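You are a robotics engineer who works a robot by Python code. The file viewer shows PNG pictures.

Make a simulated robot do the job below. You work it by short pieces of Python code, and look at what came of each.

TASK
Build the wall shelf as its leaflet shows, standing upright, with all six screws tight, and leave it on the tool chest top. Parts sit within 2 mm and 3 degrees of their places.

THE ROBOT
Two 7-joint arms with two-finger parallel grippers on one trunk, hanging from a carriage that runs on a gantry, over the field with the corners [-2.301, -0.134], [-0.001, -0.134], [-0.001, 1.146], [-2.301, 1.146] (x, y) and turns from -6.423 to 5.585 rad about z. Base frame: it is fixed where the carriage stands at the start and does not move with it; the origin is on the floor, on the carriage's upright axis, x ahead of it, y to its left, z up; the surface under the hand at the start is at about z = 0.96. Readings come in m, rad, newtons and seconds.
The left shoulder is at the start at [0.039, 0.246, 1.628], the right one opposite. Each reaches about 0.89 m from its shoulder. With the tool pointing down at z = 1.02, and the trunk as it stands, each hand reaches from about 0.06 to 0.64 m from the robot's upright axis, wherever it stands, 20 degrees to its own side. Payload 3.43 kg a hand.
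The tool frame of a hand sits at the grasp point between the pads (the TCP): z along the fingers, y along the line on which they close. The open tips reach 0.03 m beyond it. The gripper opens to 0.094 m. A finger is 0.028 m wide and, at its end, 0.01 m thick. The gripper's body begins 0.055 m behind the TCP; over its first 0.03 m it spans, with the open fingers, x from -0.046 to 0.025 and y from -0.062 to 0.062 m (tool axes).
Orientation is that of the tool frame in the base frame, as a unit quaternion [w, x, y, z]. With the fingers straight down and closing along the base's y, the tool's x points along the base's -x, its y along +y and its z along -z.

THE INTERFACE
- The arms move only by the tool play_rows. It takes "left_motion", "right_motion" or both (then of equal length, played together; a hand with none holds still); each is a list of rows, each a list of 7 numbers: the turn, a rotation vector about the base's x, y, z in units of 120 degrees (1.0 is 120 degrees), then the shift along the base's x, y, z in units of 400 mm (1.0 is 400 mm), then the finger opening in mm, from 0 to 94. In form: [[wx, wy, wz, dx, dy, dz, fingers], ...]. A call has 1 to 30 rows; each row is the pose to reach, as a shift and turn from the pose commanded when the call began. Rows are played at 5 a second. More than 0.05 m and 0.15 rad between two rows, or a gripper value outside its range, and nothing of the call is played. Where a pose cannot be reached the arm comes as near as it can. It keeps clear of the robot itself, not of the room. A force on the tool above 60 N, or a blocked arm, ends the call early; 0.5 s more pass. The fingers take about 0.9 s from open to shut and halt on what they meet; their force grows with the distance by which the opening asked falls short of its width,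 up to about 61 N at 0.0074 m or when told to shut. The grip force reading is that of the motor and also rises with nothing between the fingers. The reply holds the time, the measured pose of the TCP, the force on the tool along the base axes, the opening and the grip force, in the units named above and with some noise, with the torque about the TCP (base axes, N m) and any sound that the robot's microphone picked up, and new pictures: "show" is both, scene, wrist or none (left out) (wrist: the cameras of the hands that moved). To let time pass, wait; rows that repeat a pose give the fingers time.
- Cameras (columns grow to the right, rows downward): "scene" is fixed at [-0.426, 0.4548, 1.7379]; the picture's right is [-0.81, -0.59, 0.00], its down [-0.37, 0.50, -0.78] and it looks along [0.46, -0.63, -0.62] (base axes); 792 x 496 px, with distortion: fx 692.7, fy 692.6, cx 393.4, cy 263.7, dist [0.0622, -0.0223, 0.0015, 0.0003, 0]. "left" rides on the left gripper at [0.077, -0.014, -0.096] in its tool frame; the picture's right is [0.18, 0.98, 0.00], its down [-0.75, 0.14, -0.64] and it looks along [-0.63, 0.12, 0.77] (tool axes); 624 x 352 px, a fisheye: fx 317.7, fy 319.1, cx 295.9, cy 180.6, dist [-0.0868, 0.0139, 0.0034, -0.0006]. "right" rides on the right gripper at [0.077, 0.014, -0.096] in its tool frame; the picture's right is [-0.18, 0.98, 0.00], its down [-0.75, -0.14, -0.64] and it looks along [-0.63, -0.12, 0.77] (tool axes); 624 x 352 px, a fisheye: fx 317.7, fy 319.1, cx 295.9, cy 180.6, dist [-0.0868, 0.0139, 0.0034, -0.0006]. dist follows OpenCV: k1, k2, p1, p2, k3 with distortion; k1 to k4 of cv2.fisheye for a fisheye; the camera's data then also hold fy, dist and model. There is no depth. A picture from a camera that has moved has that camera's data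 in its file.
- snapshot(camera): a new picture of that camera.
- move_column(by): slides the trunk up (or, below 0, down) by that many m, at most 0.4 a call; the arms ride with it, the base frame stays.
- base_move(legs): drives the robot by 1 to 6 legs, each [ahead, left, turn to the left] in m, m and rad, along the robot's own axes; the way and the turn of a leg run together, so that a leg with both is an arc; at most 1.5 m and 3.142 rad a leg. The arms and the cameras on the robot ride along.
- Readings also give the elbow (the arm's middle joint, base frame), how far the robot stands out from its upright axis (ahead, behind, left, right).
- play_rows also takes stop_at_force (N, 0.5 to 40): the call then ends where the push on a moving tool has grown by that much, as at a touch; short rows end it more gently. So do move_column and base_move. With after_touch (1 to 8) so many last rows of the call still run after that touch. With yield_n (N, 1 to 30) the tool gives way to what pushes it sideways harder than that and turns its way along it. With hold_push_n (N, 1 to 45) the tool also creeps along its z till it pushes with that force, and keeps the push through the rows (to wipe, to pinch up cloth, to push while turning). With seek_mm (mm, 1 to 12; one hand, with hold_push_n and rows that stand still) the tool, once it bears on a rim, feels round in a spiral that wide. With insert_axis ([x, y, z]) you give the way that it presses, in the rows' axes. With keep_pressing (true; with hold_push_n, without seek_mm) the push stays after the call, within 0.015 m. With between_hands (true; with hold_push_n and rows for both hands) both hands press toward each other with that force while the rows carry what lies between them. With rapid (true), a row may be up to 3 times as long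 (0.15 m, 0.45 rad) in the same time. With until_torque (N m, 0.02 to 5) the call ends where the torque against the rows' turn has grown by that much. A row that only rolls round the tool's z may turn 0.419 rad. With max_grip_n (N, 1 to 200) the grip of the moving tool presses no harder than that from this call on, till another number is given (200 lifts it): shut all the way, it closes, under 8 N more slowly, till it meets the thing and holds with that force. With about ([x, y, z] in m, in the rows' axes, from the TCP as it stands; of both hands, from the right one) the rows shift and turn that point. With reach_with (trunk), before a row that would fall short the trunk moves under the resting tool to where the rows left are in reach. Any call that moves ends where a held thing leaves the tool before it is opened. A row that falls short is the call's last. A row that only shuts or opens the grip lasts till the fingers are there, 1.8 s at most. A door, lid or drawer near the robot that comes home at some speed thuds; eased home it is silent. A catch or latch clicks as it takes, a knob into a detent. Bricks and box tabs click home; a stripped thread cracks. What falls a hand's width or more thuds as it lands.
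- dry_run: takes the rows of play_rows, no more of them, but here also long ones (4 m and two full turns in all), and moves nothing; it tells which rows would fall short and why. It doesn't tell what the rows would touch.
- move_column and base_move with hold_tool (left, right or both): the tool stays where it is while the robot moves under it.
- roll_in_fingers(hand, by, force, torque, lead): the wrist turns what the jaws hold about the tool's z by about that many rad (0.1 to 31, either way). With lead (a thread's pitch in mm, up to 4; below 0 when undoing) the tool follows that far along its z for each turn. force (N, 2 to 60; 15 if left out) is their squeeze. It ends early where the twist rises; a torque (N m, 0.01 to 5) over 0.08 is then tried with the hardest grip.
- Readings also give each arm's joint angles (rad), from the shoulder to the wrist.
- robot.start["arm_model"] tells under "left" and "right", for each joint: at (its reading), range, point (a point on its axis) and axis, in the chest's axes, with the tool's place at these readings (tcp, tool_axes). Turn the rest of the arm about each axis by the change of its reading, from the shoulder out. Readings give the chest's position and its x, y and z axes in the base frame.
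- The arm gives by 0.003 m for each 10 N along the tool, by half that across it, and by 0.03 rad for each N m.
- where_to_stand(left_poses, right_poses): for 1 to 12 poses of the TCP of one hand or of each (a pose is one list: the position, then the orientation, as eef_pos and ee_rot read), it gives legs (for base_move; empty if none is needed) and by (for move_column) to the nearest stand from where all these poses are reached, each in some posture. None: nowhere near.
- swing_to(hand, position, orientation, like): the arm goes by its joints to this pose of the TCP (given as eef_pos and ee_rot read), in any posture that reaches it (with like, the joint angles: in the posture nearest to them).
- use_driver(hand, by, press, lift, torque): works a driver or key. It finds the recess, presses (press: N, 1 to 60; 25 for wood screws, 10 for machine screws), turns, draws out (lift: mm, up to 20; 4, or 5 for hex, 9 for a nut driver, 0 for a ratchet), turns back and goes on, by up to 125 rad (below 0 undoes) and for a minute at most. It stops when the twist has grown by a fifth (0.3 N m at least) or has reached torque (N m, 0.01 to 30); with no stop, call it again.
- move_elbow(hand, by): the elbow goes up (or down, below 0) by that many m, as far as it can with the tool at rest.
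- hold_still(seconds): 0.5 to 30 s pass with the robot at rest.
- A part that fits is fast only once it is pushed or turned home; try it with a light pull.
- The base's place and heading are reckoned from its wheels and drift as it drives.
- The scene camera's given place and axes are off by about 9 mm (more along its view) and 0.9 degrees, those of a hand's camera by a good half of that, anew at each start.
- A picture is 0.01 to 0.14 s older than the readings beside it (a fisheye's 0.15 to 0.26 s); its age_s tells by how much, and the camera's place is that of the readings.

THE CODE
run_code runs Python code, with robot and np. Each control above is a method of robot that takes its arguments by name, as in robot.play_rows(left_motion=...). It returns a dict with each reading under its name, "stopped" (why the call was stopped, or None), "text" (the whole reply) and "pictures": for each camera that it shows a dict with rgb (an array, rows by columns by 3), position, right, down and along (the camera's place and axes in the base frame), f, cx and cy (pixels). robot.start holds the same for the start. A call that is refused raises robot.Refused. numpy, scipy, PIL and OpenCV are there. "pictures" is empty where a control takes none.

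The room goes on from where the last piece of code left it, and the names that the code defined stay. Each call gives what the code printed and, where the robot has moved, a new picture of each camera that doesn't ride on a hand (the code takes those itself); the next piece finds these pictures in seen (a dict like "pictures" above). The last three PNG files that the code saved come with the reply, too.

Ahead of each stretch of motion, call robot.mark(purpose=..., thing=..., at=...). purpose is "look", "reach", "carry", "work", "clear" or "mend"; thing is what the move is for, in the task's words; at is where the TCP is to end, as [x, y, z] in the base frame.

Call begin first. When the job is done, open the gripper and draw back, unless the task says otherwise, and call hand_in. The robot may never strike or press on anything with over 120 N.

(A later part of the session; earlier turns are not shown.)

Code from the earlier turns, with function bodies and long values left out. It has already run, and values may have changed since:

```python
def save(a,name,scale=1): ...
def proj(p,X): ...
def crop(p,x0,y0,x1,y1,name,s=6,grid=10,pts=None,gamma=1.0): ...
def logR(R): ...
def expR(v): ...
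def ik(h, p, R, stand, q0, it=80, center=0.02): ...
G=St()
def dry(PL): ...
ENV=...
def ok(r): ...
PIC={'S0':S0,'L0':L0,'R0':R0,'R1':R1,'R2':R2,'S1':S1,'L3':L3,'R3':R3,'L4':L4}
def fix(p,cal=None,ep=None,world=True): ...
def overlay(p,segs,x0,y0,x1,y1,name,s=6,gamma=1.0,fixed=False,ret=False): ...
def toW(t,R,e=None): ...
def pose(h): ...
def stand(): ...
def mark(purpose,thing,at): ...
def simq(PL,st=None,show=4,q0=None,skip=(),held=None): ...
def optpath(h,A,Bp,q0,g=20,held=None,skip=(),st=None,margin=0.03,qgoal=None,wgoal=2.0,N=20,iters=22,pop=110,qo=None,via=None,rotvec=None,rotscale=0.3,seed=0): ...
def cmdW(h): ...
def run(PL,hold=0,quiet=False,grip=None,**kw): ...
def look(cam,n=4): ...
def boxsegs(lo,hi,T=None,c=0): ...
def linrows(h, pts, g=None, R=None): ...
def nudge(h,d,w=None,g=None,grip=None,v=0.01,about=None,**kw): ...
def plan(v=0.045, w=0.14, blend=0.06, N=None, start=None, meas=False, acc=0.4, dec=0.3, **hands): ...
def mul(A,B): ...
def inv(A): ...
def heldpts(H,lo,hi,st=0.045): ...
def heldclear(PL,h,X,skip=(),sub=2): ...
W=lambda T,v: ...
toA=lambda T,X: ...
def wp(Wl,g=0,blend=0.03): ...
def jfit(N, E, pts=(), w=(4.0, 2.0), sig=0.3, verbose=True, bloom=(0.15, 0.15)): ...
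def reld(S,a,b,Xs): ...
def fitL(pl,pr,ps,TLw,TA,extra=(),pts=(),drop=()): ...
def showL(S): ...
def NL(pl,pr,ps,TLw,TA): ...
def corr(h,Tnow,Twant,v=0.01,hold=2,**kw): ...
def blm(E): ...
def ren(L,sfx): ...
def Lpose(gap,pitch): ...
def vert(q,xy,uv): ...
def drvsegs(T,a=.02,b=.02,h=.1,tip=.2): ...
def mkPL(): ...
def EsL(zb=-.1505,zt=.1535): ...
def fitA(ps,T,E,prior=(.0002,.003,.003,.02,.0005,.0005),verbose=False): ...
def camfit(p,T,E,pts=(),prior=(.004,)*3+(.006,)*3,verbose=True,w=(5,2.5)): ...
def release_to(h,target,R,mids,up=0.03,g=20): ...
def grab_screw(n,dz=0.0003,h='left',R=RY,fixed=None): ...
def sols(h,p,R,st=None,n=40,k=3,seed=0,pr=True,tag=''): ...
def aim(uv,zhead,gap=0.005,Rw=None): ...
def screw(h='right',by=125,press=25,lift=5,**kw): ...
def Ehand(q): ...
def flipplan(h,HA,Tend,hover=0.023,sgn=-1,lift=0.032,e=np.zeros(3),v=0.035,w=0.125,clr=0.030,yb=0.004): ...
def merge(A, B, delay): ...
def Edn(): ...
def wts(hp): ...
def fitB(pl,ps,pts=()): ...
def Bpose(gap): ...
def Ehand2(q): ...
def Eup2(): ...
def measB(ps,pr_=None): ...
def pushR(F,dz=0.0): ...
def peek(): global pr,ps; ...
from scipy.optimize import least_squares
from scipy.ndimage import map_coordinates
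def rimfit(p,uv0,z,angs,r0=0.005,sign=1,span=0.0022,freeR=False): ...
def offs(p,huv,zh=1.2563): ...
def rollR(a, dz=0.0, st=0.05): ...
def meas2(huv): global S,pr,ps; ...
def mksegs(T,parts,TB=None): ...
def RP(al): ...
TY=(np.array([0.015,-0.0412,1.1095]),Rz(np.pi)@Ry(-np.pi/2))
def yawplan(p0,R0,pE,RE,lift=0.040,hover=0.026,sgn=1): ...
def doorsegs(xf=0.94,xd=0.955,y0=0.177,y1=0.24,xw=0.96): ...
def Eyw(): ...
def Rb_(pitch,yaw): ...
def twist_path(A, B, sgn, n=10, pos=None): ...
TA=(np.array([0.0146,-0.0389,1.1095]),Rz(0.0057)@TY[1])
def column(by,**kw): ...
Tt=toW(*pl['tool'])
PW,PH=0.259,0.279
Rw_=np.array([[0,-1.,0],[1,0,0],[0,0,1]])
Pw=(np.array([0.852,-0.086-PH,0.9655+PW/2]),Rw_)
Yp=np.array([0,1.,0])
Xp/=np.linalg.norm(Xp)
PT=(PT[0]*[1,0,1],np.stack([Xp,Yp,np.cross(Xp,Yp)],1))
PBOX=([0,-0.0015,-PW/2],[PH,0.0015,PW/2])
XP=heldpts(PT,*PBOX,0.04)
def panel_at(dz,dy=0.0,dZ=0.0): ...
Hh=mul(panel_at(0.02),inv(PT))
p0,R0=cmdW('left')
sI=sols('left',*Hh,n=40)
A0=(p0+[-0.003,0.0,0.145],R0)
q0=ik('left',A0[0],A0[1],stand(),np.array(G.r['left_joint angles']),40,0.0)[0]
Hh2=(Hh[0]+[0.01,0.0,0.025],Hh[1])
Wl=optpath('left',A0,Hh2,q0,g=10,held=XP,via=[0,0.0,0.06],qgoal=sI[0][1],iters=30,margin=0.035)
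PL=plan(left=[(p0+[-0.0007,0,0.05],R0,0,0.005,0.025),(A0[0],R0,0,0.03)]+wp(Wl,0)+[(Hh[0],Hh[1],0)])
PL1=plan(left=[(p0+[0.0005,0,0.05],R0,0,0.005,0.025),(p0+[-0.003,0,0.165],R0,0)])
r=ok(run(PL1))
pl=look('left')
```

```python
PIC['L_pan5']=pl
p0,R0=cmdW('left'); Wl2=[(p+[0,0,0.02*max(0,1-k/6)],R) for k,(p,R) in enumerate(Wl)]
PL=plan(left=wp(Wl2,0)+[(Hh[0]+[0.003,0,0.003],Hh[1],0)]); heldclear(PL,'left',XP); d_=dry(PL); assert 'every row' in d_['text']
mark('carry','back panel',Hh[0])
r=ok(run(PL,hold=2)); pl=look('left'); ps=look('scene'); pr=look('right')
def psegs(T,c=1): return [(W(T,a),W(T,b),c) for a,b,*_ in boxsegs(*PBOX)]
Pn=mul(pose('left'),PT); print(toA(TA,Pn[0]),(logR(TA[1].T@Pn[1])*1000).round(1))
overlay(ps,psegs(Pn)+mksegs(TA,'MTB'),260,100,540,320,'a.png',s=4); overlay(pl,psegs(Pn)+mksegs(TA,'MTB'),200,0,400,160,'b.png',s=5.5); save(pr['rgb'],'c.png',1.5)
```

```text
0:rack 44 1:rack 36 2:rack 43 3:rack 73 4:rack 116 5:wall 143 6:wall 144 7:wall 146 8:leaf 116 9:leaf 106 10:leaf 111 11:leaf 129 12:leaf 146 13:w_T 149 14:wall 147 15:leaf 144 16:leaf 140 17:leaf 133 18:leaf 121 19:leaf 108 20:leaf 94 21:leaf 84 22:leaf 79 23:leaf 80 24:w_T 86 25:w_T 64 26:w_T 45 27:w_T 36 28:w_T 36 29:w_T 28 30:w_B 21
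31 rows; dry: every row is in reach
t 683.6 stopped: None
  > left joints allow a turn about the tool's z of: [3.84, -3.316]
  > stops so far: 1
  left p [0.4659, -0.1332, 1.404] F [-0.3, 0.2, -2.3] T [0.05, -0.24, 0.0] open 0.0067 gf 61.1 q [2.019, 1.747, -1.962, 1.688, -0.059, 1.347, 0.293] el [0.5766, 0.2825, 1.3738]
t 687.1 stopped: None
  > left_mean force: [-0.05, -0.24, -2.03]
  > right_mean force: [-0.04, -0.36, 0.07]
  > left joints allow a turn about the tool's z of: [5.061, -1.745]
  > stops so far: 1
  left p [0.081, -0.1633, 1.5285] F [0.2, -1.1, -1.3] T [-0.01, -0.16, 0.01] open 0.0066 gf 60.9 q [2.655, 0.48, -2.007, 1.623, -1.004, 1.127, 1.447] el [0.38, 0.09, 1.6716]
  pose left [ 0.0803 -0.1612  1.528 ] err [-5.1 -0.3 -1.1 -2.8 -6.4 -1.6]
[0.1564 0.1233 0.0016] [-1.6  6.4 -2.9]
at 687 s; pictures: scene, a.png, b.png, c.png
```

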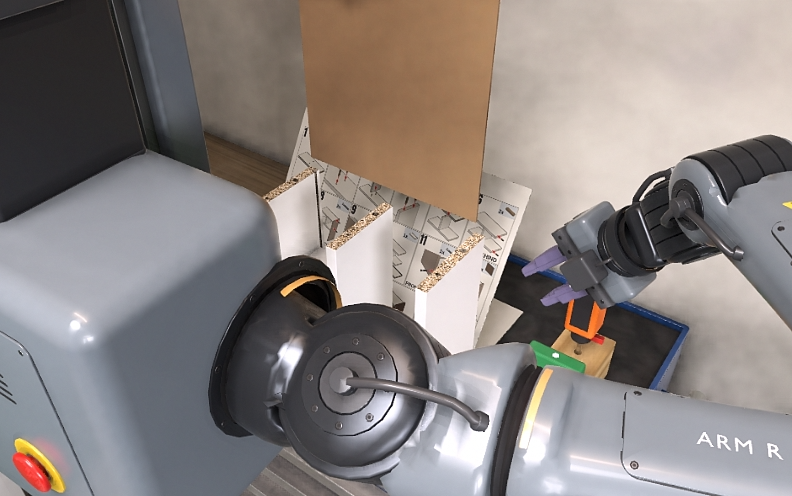

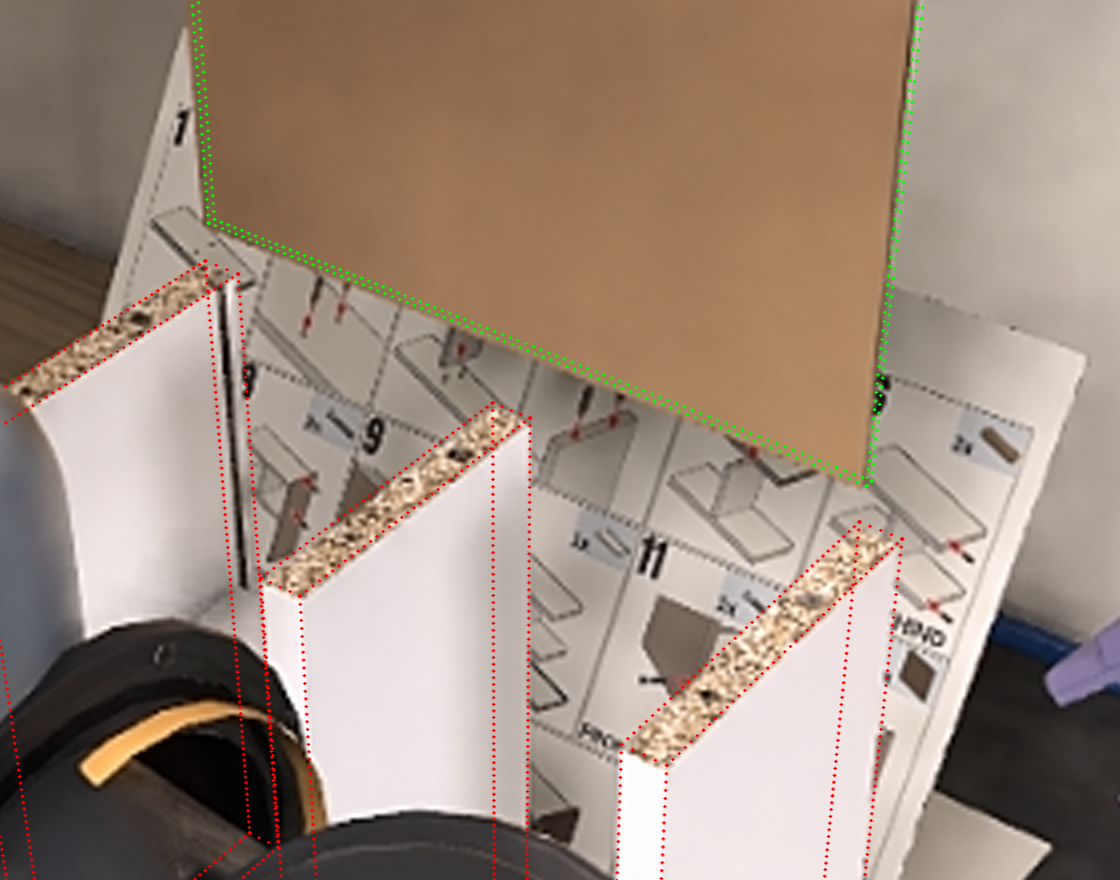

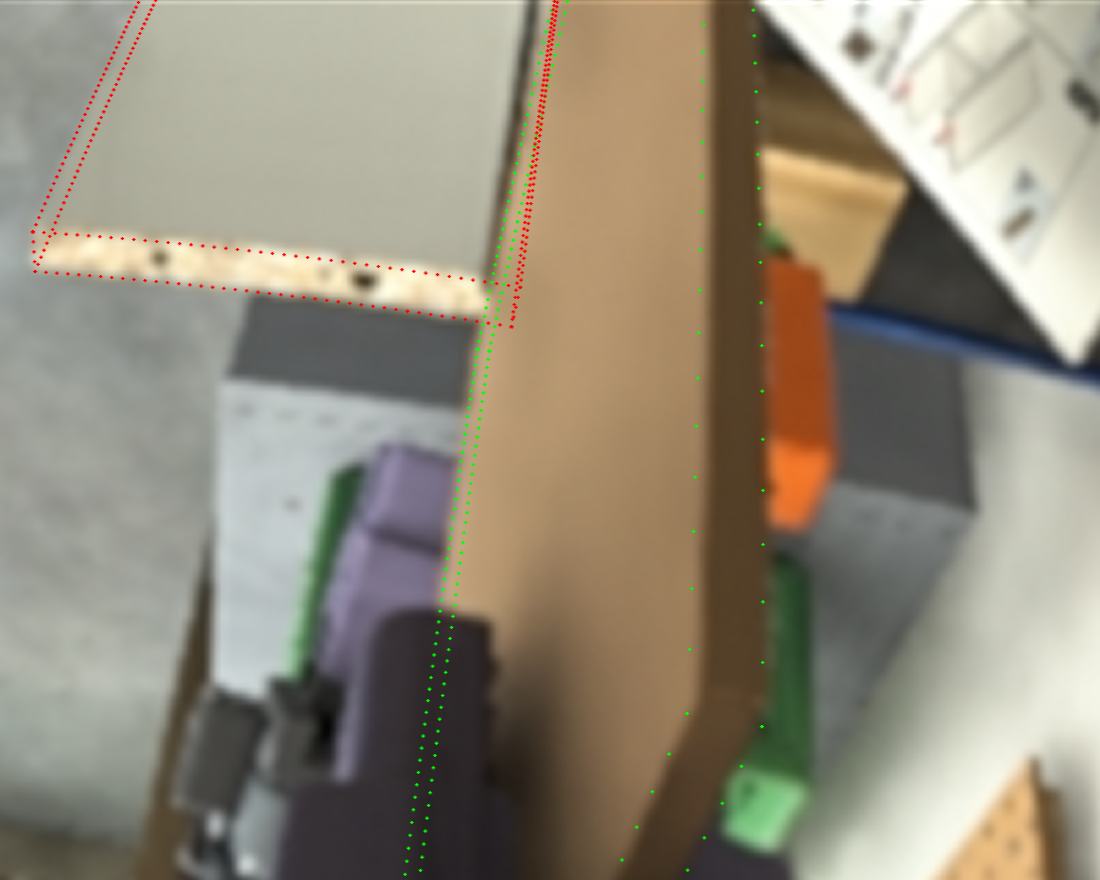

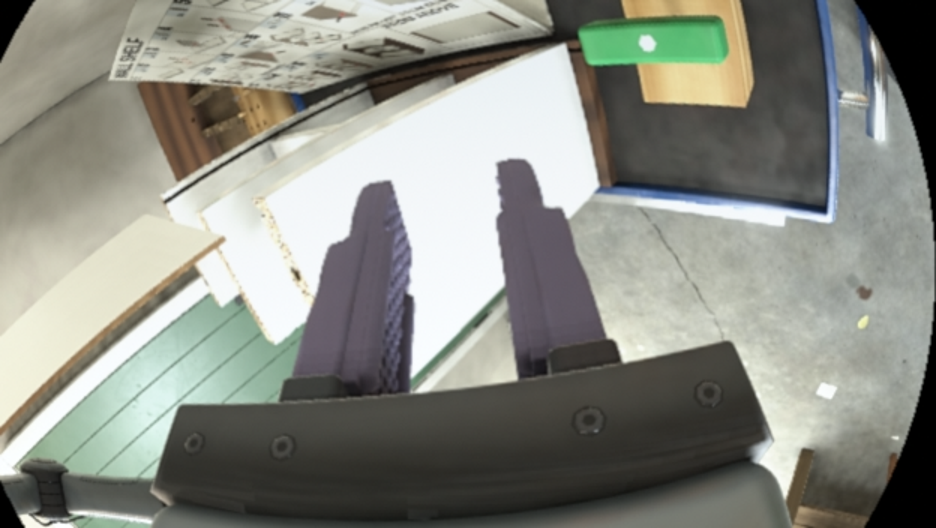

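```python
def gsegs(T,y0=0.1207,y1=0.1242): 
    o=[]
    for z0,z1 in((-.1225,-.1285),(.1265,.1325)):
        o+=[([.135,y0,z0],[.135,y0,z1]),([.135,y1,z0],[.135,y1,z1]),([.135,y0,z1],[.135,y1,z1]),([.135,y0,z0],[-.135,y0,z0]),([.135,y1,z0],[-.135,y1,z0])]
    return [(W(T,a),W(T,b),2) for a,b in o]
overlay(pr,psegs(Pn)+mksegs(TA,'MTB')+gsegs(TA),60,90,230,230,'a.png',s=6.5); crop(pr,60,90,230,230,'b.png',s=6.5,grid=10); crop(pl,265,0,325,90,'c.png',s=11,grid=5)
```

```text
at 687 s; pictures: a.png, b.png, c.png
```

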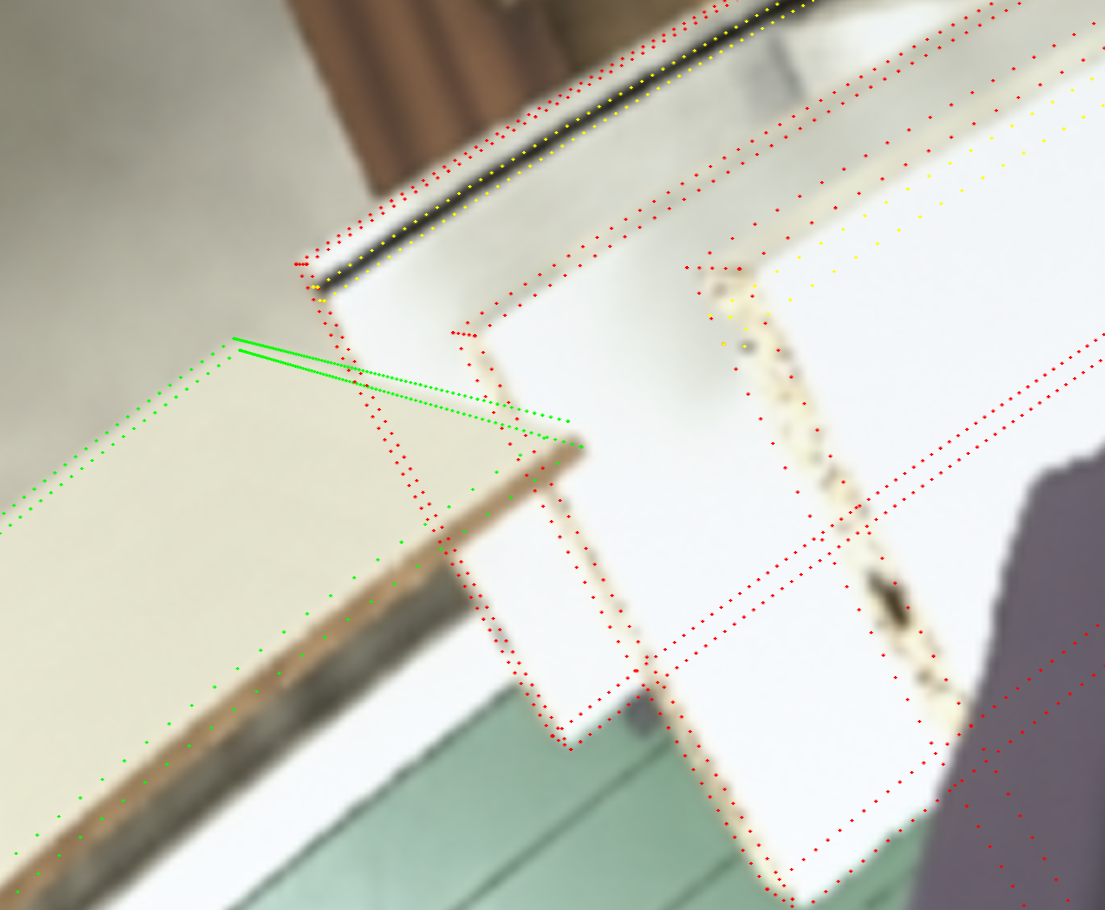

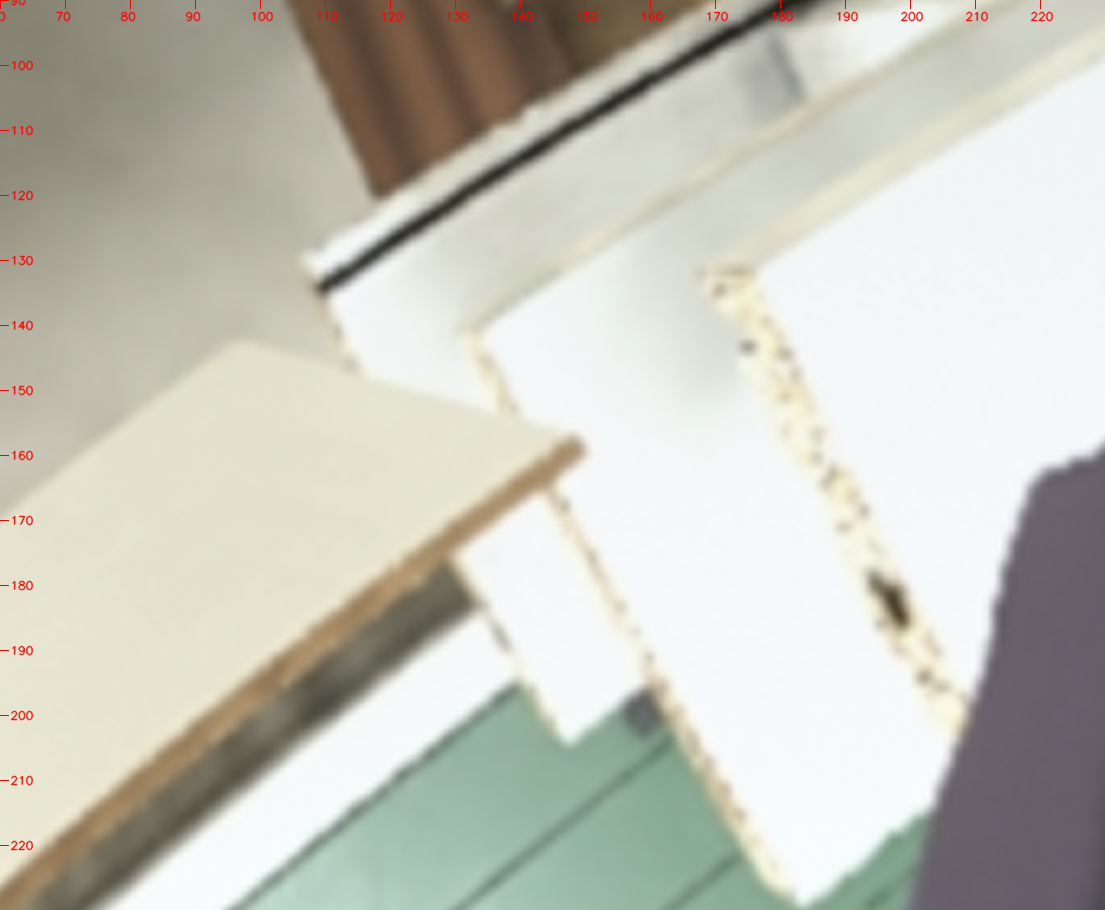

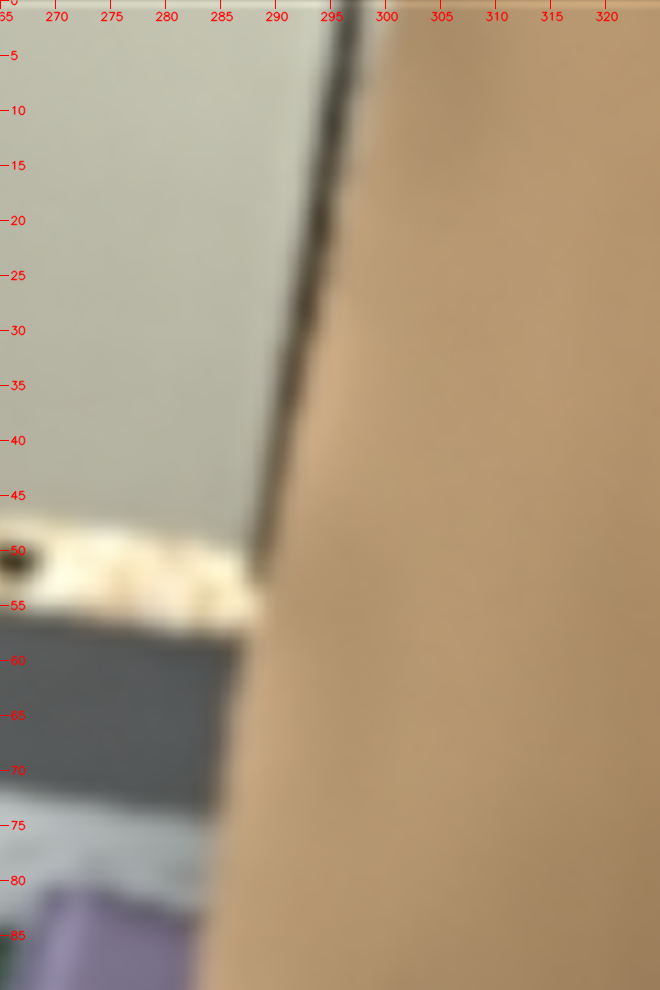

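```python
from scipy.ndimage import gaussian_filter1d
def lin(p): return (np.clip(p['rgb'],0,255)/255.)**2.2
def chan(p,c):
    a=lin(p)
    return {'g':a.mean(2),'b':a[...,2],'rb':a[...,0]-a[...,2],'sat':(a[...,0]-a[...,2])/(a.sum(2)+0.02)}[c]
def moved(T,d,about):
    R=expR(d[3:]); c=W(T,about); return (c+R@(T[0]-c)+d[:3],R@T[1])
def movecam(q,d):
    R=expR(d[3:]); o=dict(q); o['position']=np.array(q['position'])+d[:3]
    for k in('right','down','along'): o[k]=R@np.array(q[k])
    return o
def WN(T,X): return np.atleast_2d(X)@T[1].T+T[0]
def xfit(cams,objs,F,pts=(),ws=(3.5,2.0,1.6),verbose=True,extra=None):
    # cams: name->(q,prior6); objs: name->(T,prior6,about); F: (cam,obj,a,b,kind,channel,sigma); kind 'e' step, 'd' dark ridge, 'l' light ridge
    names=list(cams)+list(objs); pri=np.concatenate([cams[n][1] if n in cams else objs[n][1] for n in names]+[[0.15]*len(cams)]); x=np.zeros(len(pri)); IM={}
    def state(x):
        S={}
        for i,n in enumerate(names):
            d=x[6*i:6*i+6]*pri[6*i:6*i+6]; S[n]=movecam(cams[n][0],d) if n in cams else moved(objs[n][0],d,objs[n][2])
        return S
    for w in ws:
        S=state(x); O=[]
        for f in F:
            cn,on,a,b,kind,ch,sg=f; a=np.array(a,float); b=np.array(b,float); im=IM.setdefault((cn,ch),None)
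            if im is None: im=IM[(cn,ch)]=chan(cams[cn][0],ch)
            L=np.linalg.norm(np.diff(proj(S[cn],WN(S[on],[a,b])),axis=0)); n=int(np.clip(L/3,4,24)); X=a+np.outer(np.linspace(0,1,n),b-a); uv=proj(S[cn],WN(S[on],X)); t=proj(S[cn],WN(S[on],X+(b-a)*1e-3))-uv; t/=np.linalg.norm(t,axis=1)[:,None]; nr=np.c_[-t[:,1],t[:,0]]
            s=np.arange(-w-2,w+2.01,0.1); P=0
            for k in(-1.5,-.75,0,.75,1.5):
                U=uv[:,None]+t[:,None]*k+nr[:,None]*s[None,:,None]; P=P+map_coordinates(im,[U[...,1],U[...,0]],order=3,mode='nearest')/5
            if kind=='e':
                D=gaussian_filter1d(P,6,axis=1,order=1); m=np.abs(s)<=w; sgn=np.sign(D[:,m].mean(0)[np.argmax(np.abs(D[:,m].mean(0)))]); D=D*sgn
            else: D=gaussian_filter1d(P,9,axis=1,order=2)*(1 if kind=='d' else -1); m=np.abs(s)<=w; sgn=0
            k=np.argmax(np.where(m,D,-1e9),axis=1); good=(np.abs(s[k])<w-0.15)&(D[np.arange(n),k]>0.25*np.median(D[np.arange(n),k]))&(uv[:,0]>2)&(uv[:,1]>2)
            O.append((cn,on,X[good],(uv+nr*s[k][:,None])[good],nr[good],sg,sgn if ch in('g','b') else 0))
        def parts(x):
            S=state(x); return [((proj(S[cn],WN(S[on],X))-U)*nr).sum(1)-sgn*x[6*len(names)+list(cams).index(cn)]*0.15 if len(X) else np.zeros(0) for cn,on,X,U,nr,sg,sgn in O],S
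        def res(x):
            R,S=parts(x); out=[r/o[5]/np.sqrt(max(len(r),1)/3) for r,o in zip(R,O)]+[(proj(S[c],WN(S[o],X))[0]-np.array(uv))/sg for c,o,X,uv,sg in pts]+[x]
            if extra: out.append(extra(S))
            return np.concatenate(out)
        f=least_squares(res,x,loss='soft_l1',f_scale=1.5); x=f.x
    R,S=parts(x); C=np.linalg.inv(f.jac.T@f.jac); S['_s']=[state(x+np.linalg.cholesky(C)@np.random.default_rng(i).normal(size=len(x))) for i in range(40)]
    if verbose:
        for i,n in enumerate(names): print(n,(x[6*i:6*i+6]*pri[6*i:6*i+6]*1000).round(1),end=' | ')
        print(); print(' '.join('%s%s:%d %.2f±%.2f;'%(o[0],o[1],len(r),r.mean() if len(r) else 0,r.std() if len(r) else 0) for r,o in zip(R,O)))
        if pts: print('pts',[(proj(S[c],WN(S[o],X))[0]-np.array(uv)).round(1) for c,o,X,uv,sg in pts])
    return S
GY=0.1224
def panel_feats(pw=PW):
    h=pw/2; t=0.0015
    return [('s','P',[.01,-t,h],[.03,-t,h],'e','b',.3),('s','P',[.06,-t,h],[.15,-t,h],'e','sat',.3),('s','P',[.01,t,-h],[.15,t,-h],'e','b',.3),('s','P',[0,-t,-h+.005],[0,-t,-.01],'e','b',.25),('s','P',[0,-t,.01],[0,-t,h-.01],'e','b',.25),
     ('s','A',[.03,GY,.1265],[.12,GY,.1265],'d','g',.2),('s','A',[.04,.117,-.0075],[.12,.117,-.0075],'e','g',.25),('s','A',[.02,.13,-.1375],[.12,.13,-.1375],'e','g',.25),('s','A',[.135,.01,-.1375],[.135,.12,-.1375],'e','b',.3),('s','A',[.135,.01,-.0075],[.135,.11,-.0075],'e','b',.3),('s','A',[.135,.03,.1265],[.135,.115,.1265],'e','b',.3),('s','A',[.09,0,-.1225],[.128,0,-.1225],'e','g',.3),('s','A',[.04,.13,.1265],[.12,.13,.1265],'e','g',.3),
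     ('r','P',[.003,0,-h],[.07,0,-h],'d','b',.3),('r','P',[.005,t,h],[.08,t,h],'e','g',.3),
     ('r','A',[.02,GY,.1265],[.13,GY,.1265],'d','g',.2),('r','A',[.04,.13,.1265],[.11,.13,.1265],'e','g',.3),('r','A',[.135,.06,-.1375],[.135,.125,-.1375],'e','b',.4),('r','A',[-.1,.13,-.1375],[.125,.13,-.1375],'e','b',.4),('r','A',[.135,.01,0],[.135,.085,0],'d','b',.5),('r','A',[.09,0,.0],[.125,0,.0],'e','g',.5),('r','A',[-.135,.03,-.1375],[-.135,.12,-.1375],'e','g',.4),
     ('l','P',[0.025,-t,-h],[.09,-t,-h],'e','rb',.3),('l','A',[.03,GY,-.1225],[.075,GY,-.1225],'d','g',.3),('l','A',[.135,.06,-.1375],[.135,.115,-.1375],'e','g',.3),('l','A',[.04,0,-.1225],[.12,0,-.1225],'e','rb',.5)]
def holepix(p,uv,r=4):
    g=chan(p,'g'); u,v=int(round(uv[0])),int(round(uv[1])); a=g[v-r:v+r+1,u-r:u+r+1]; w=np.clip(np.median(a)*0.55-a,0,None); yy,xx=np.mgrid[-r:r+1,-r:r+1]; return (u+(w*xx).sum()/w.sum(),v+(w*yy).sum()/w.sum())
def panfit(Pn,verbose=True,F=None):
    ql,qr_=fix(pl),fix(pr)
    pts=[(c,'A',[.135,y,-.13],holepix(p,proj(q,W(TA,[.135,y,-.13]))[0]),.5) for c,p,q,y in(('l',pl,ql,.09),('l',pl,ql,.0345),('r',pr,qr_,.09))]
    S=xfit({'s':(fix(ps),[1e-5]*6),'r':(qr_,[.003]*3+[.005]*3),'l':(ql,[.003]*3+[.005]*3)},{'A':(TA,[.002,.002,.0003,.002,.002,.01],[0,.06,0]),'P':(Pn,[.004,.004,.003,.015,.015,.015],[.1,0,0])},F or panel_feats(),pts,verbose=verbose)
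    c=lambda S:np.array([toA(S['A'],W(S['P'],[0,0,z])).ravel()-[.135,GY,0.002+z] for z in(-PW/2,PW/2)])*1000
    print('corners B,T (gap, y, Z) mm',c(S).round(2).tolist(),'sd',np.std([c(s) for s in S['_s']],0).round(2).tolist(),'rot in A',(logR(S['A'][1].T@S['P'][1])*1000).round(1)); return S
S=panfit(Pn)
a=overlay(S['r'],psegs(S['P'])+mksegs(S['A'],'MTB')+gsegs(S['A']),60,90,230,230,'a.png',s=6.5,fixed=True); overlay(S['s'],psegs(S['P'])+mksegs(S['A'],'MTB')+gsegs(S['A']),280,120,510,260,'b.png',s=5,fixed=True); overlay(S['l'],psegs(S['P'])+mksegs(S['A'],'MTB')+gsegs(S['A']),250,0,325,110,'c.png',s=9,fixed=True)
```

```text
s [ 0. -0.  0. -0. -0. -0.] | r [-0.4 -1.4  0.   0.1 -2.   8.5] | l [ 0.2  0.6  0.5 -0.3  0.2 -3.1] | A [-0.2  1.5 -0.5 -0.8 -2.5  0.4] | P [ 0.3  2.2 -1.5 -0.7 -5.8  4.9] | 
sP:4 -0.27±0.15; sP:22 -0.04±0.22; sP:22 0.17±0.42; sP:20 0.40±0.55; sP:19 -0.31±0.16; sA:17 0.18±0.08; sA:11 -0.57±0.15; sA:18 0.40±0.42; sA:22 0.20±0.34; sA:20 -0.55±0.12; sA:17 0.14±0.12; sA:8 -0.17±0.09; sA:10 0.12±0.52; rP:24 -0.04±0.60; rP:16 0.33±0.05; rA:23 0.01±0.05; rA:15 -0.51±0.17; rA:16 0.11±0.47; rA:24 0.10±0.15; rA:18 -0.20±0.16; rA:2 0.57±0.85; rA:22 0.11±0.14; lP:11 0.03±0.08; lA:5 0.03±0.05; lA:12 0.21±0.20; lA:10 0.18±0.06;
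pts [array([ 0.9, -2. ]), array([ 0.7, -1.2]), array([-0.7, -0.5])]
corners B,T (gap, y, Z) mm [[19.12, 0.75, 1.04], [21.62, -0.01, 1.03]] sd [[0.6, 0.33, 0.36], [0.51, 0.32, 0.35]] rot in A [ 2.9  9.7 -2.7]
at 687 s; pictures: a.png, b.png, c.png
```

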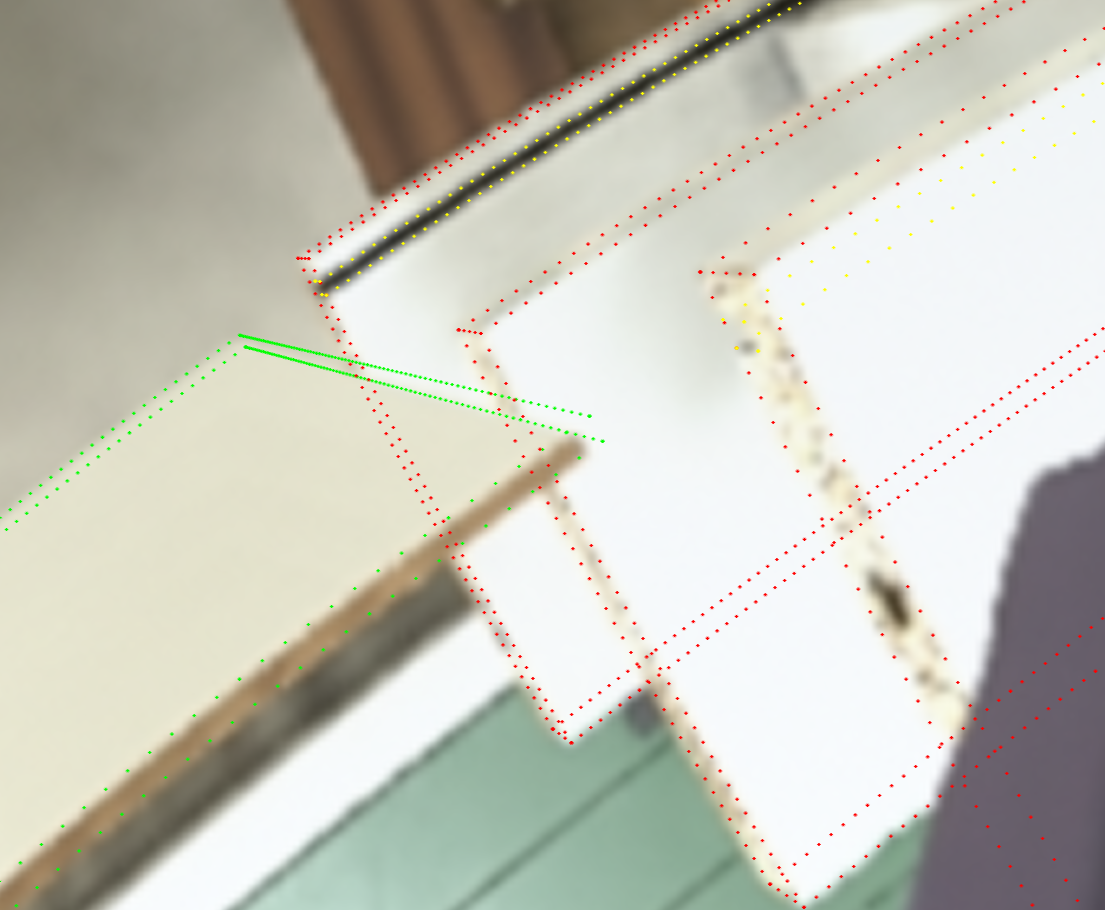

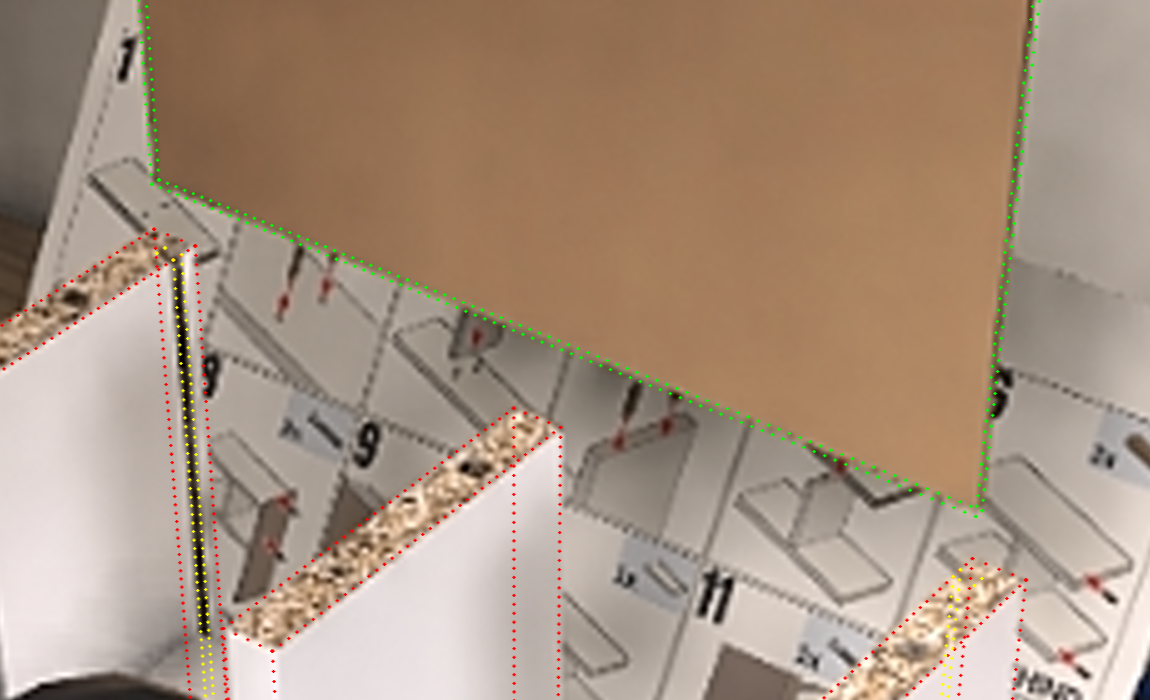

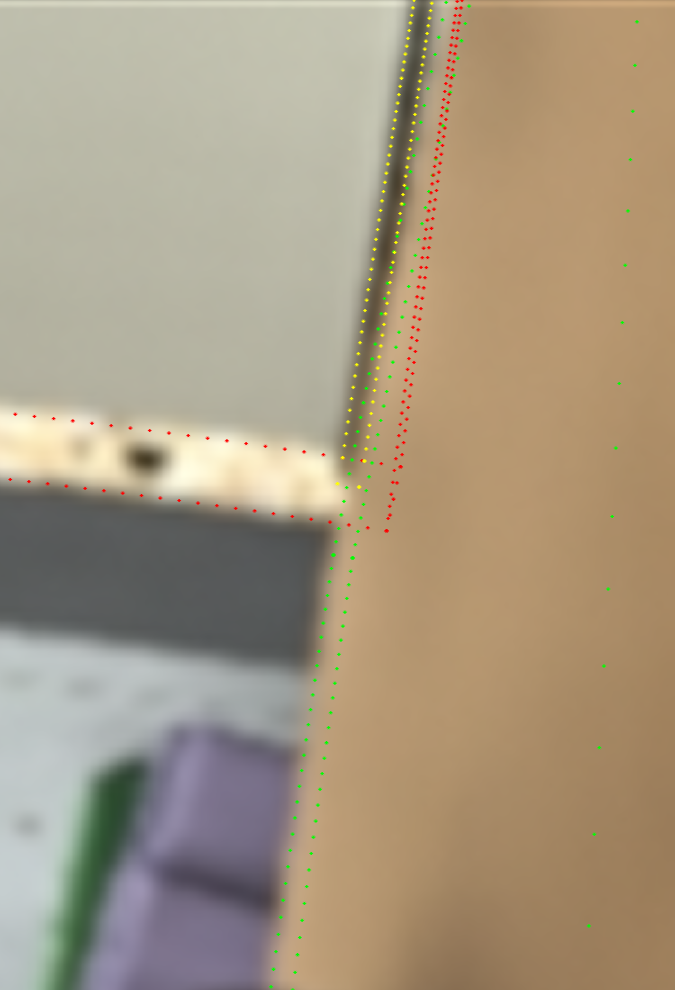

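```python
def panfit(Pn,verbose=True,F=None,cp=()):
    ql,qr_=fix(pl),fix(pr)
    pts=[(c,'A',[.135,y,-.13],holepix(p,proj(q,W(TA,[.135,y,-.13]))[0]),sg) for c,p,q,y,sg in(('l',pl,ql,.09,1.),('l',pl,ql,.0345,1.),('r',pr,qr_,.09,.7))]+list(cp)
    S=xfit({'s':(fix(ps),[1e-5]*6),'r':(qr_,[.003]*3+[.005]*3),'l':(ql,[.003]*3+[.005]*3)},{'A':(TA,[.002,.002,.0003,.002,.002,.01],[0,.06,0]),'P':(Pn,[.004,.004,.003,.015,.015,.015],[.1,0,0])},F or panel_feats(),pts,verbose=verbose)
    c=lambda S:np.array([toA(S['A'],W(S['P'],[0,0,z])).ravel()-[.135,GY,0.002+z] for z in(-PW/2,PW/2)])*1000
    print('corners B,T (gap, y, Z) mm',c(S).round(2).tolist(),'sd',np.std([c(s) for s in S['_s']],0).round(2).tolist(),'rot in A',(logR(S['A'][1].T@S['P'][1])*1000).round(1)); return S
S=panfit(Pn,cp=[('r','P',[0,0,-PW/2],(149.2,158.2),.4),('r','P',[0,.0015,PW/2],(97.3,141.8),.5)])
print(S['A'][0],(logR(S['A'][1]@TY[1].T)*1000).round(1)); print('P in tool',mul(inv(pose('left')),S['P'])[0],PT[0])
```

```text
s [ 0. -0.  0. -0. -0. -0.] | r [-1.1 -0.6 -0.9 -0.3 -4.7  7.2] | l [ 0.2  1.6  1.  -1.6  0.3 -3. ] | A [-0.2  1.8 -0.6 -0.  -3.6 -0.4] | P [ 0.3  2.4 -0.8  4.5 -1.6  3.3] | 
sP:4 -0.25±0.13; sP:22 -0.03±0.24; sP:23 0.08±0.37; sP:20 0.64±0.50; sP:19 -0.32±0.16; sA:17 0.18±0.12; sA:11 -0.63±0.18; sA:18 0.32±0.46; sA:21 0.36±0.27; sA:20 -0.43±0.13; sA:17 0.18±0.12; sA:8 -0.28±0.11; sA:10 0.09±0.55; rP:24 -0.13±0.48; rP:16 0.25±0.09; rA:23 0.06±0.07; rA:15 -0.55±0.16; rA:16 -0.12±0.42; rA:24 0.20±0.14; rA:18 -0.21±0.17; rA:1 0.00±0.00; rA:22 0.09±0.16; lP:11 0.05±0.09; lA:5 -0.04±0.05; lA:12 0.09±0.20; lA:10 0.11±0.08;
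pts [array([ 1.1, -2.2]), array([ 0.9, -1.4]), array([-1.2, -0.8]), array([ 0.7, -0.5]), array([-0.3, -0.2])]
corners B,T (gap, y, Z) mm [[20.68, 0.09, 0.77], [21.8, -0.46, 0.77]] sd [[0.42, 0.3, 0.35], [0.43, 0.28, 0.35]] rot in A [2.1 4.3 1.7]
[ 0.0144 -0.0371  1.1089] [-0.  -3.6  5.3]
P in tool [ 0.0571 -0.0029  0.2642] [ 0.0563 -0.      0.2636]
at 687 s; pictures: none, as the robot has not moved
```

```python
TA=(np.array([S['A'][0][0],S['A'][0][1],1.1093]),S['A'][1]); PT=mul(inv(pose('left')),S['P'])
want=mul(S['A'],(np.array([0.135+0.0035,GY,0.002]),expR(np.array([0,0.004,0]))))
mark('carry','back panel',mul(want,inv(PT))[0])
r=ok(corr('left',S['P'],want,v=0.006,hold=3,quiet=True)); pl=look('left'); ps=look('scene'); pr=look('right'); print(r['left_mean force'])
Pn=mul(pose('left'),PT); crop(pr,85,115,205,185,'b.png',s=9,grid=10); crop(pl,265,10,325,90,'c.png',s=11,grid=5); crop(ps,290,140,500,260,'a.png',s=5.5,grid=10)
```

```text
move [ -0.62   0.12 -17.76] [-1.7  0.3 -2.1]
[0.05, 0.08, -1.72]
at 689 s; pictures: scene, b.png, c.png, a.png
```

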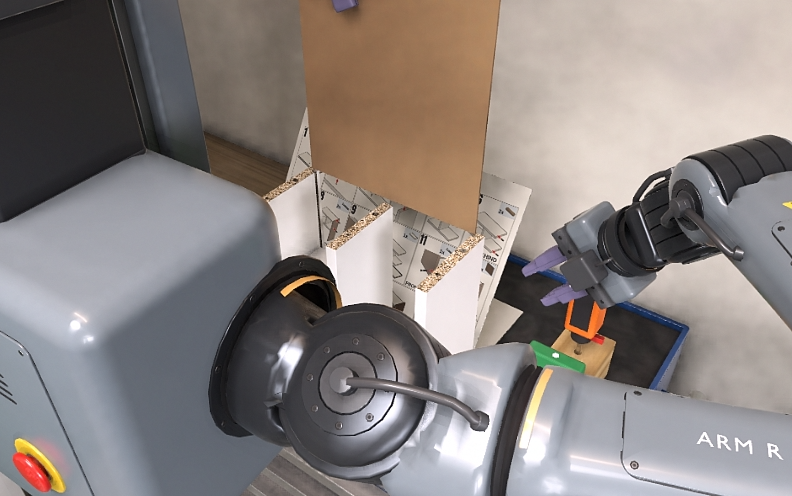

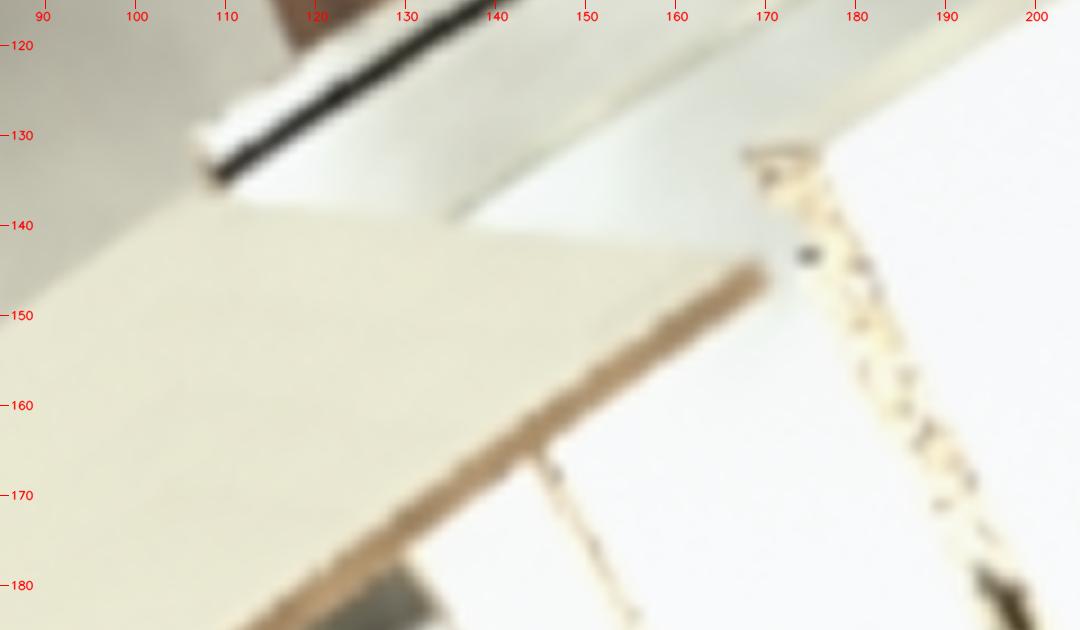

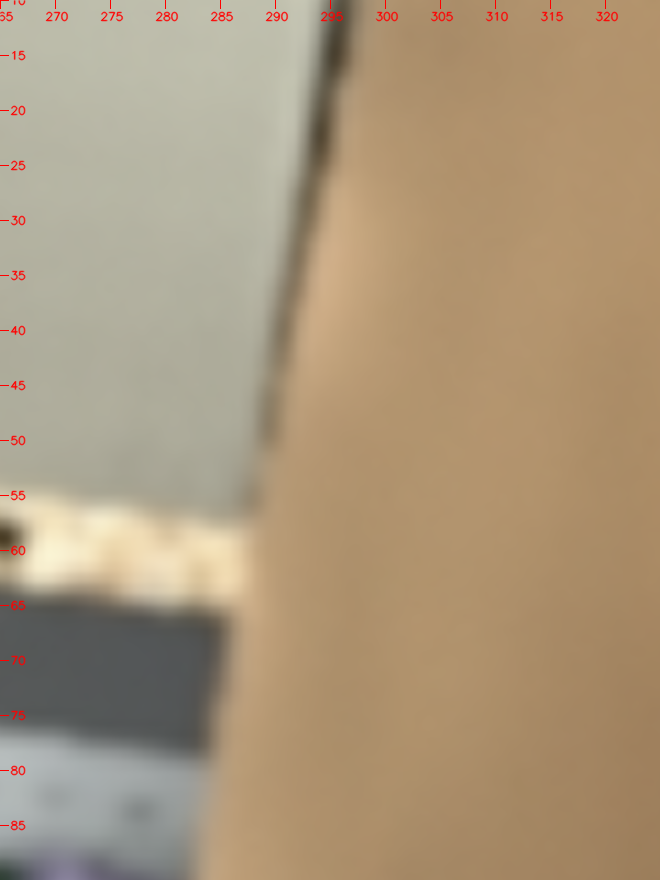

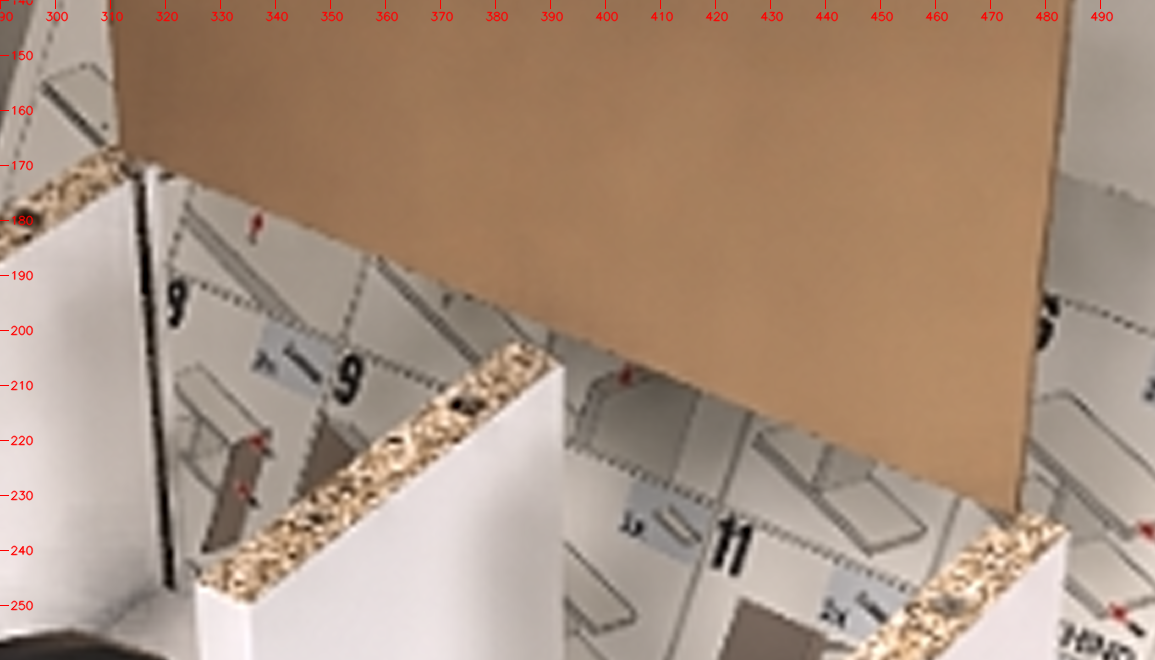

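```python
S=panfit(Pn,cp=[('r','P',[0,0,-PW/2],(169.6,145.3),.4),('r','P',[0,.0015,PW/2],(105.8,136.3),.7)])
for z in (-.1225,-.1255,-.128): print(proj(S['r'],W(S['A'],[.135,GY,z])))
overlay(S['r'],psegs(S['P'])+mksegs(S['A'],'MTB')+gsegs(S['A']),150,120,200,165,'a.png',s=18,fixed=True); overlay(S['r'],psegs(S['P'])+mksegs(S['A'],'MTB')+gsegs(S['A']),85,115,135,160,'b.png',s=18,fixed=True)
```

```text
s [-0.  0.  0. -0. -0. -0.] | r [-0.5 -0.7 -0.7 -1.3 -4.   7.2] | l [ 0.9  0.4  1.1 -1.8 -0.4 -1.9] | A [ 0.2 -0.2 -0.5 -0.3 -0.4  0.1] | P [ 0.4 -1.5  0.2  1.3  0.2  1.2] | 
sP:4 -0.31±0.15; sP:22 0.01±0.23; sP:22 0.08±0.32; sP:21 0.54±0.64; sP:21 -0.20±0.66; sA:17 0.15±0.13; sA:12 -0.65±0.14; sA:19 0.39±0.18; sA:22 0.39±0.32; sA:20 -0.42±0.13; sA:17 0.16±0.12; sA:8 -0.29±0.12; sA:11 0.11±0.52; rP:24 -0.08±0.55; rP:16 0.23±0.12; rA:23 0.06±0.06; rA:15 -0.50±0.21; rA:16 -0.05±0.47; rA:24 0.16±0.13; rA:17 -0.34±0.19; rA:1 0.04±0.00; rA:22 0.06±0.12; lP:11 0.05±0.10; lA:5 -0.06±0.14; lA:12 0.07±0.20; lA:11 0.15±0.12;
pts [array([ 0.7, -0.8]), array([ 1.3, -1.3]), array([-1.3, -1. ]), array([ 0.8, -0.1]), array([ 0.5, -0.5])]
corners B,T (gap, y, Z) mm [[3.88, -0.53, 0.02], [4.83, -1.2, 0.02]] sd [[0.4, 0.27, 0.33], [0.51, 0.28, 0.33]] rot in A [2.6 3.6 3.8]
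[[171.8658 141.1773]]
[[173.4814 141.3677]]
[[174.8607 141.5308]]
at 689 s; pictures: a.png, b.png
```

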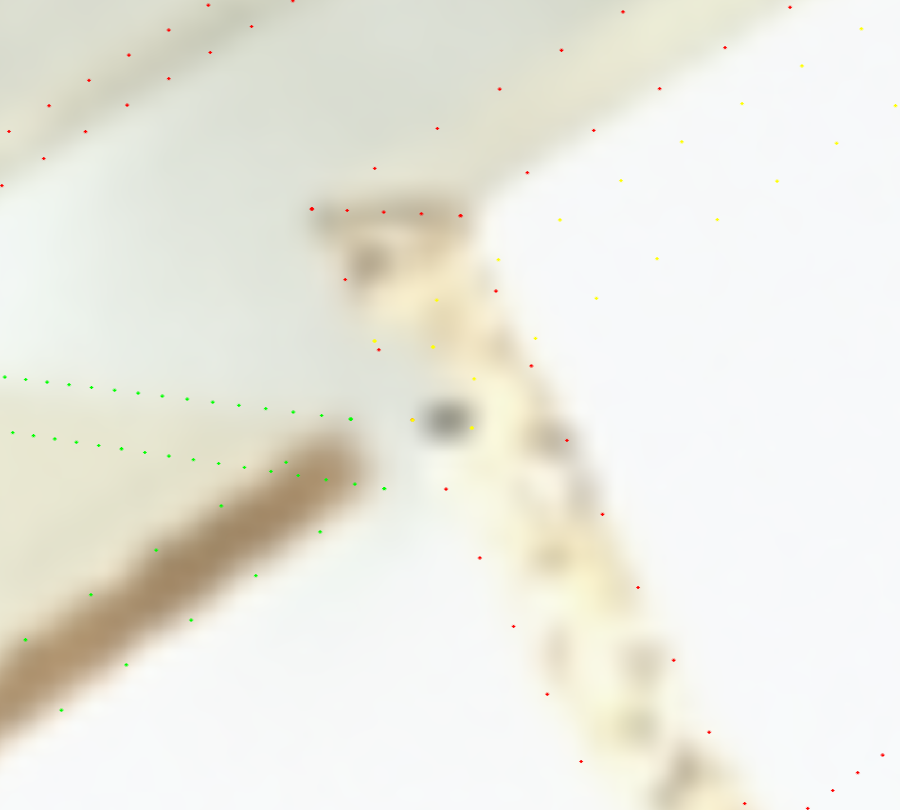

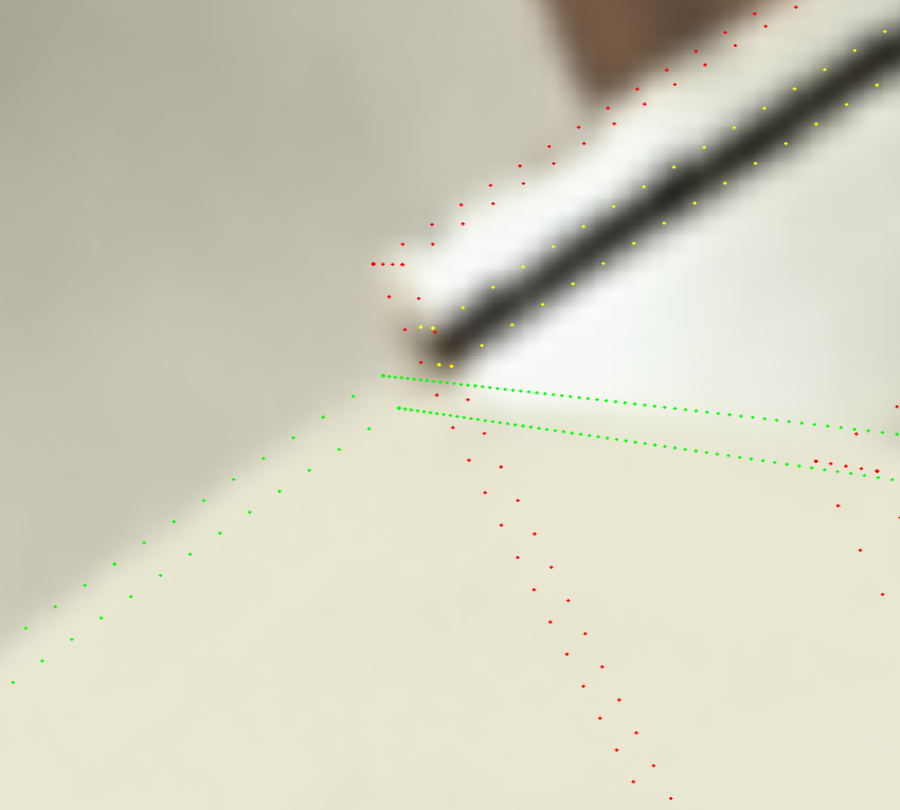

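```python
want=mul(S['A'],(np.array([0.135+0.0025,GY+0.0001,0.002]),expR(np.array([0,0.002,0.002]))))
r=ok(corr('left',S['P'],want,v=0.003,hold=2,quiet=True)); pr=look('right'); crop(pr,85,115,205,185,'b.png',s=9,grid=10)
c0=cmdW('left')[0]; mark('work','back panel',c0+[0,0,-0.27])
r=run(linrows('left',[(c0+[0,0,-0.012],0.002)]),stop_at_force=3,quiet=True); print(r['stopped'],r['left_force'],r['left_ft_torque'],pose('left')[0]-c0)
pr=look('right'); crop(pr,85,115,205,185,'c.png',s=9,grid=10); ps=look('scene'); crop(ps,290,140,500,260,'a.png',s=5.5,grid=10)
```

```text
move [ 0.42 -0.67 -1.96] [-1.8  1.6 -2.6]
None [-0.5, -0.5, -2.7] [-0.01, -0.02, 0.0] [-0.0041  0.0012 -0.013 ]
at 691 s; pictures: scene, b.png, c.png, a.png
```

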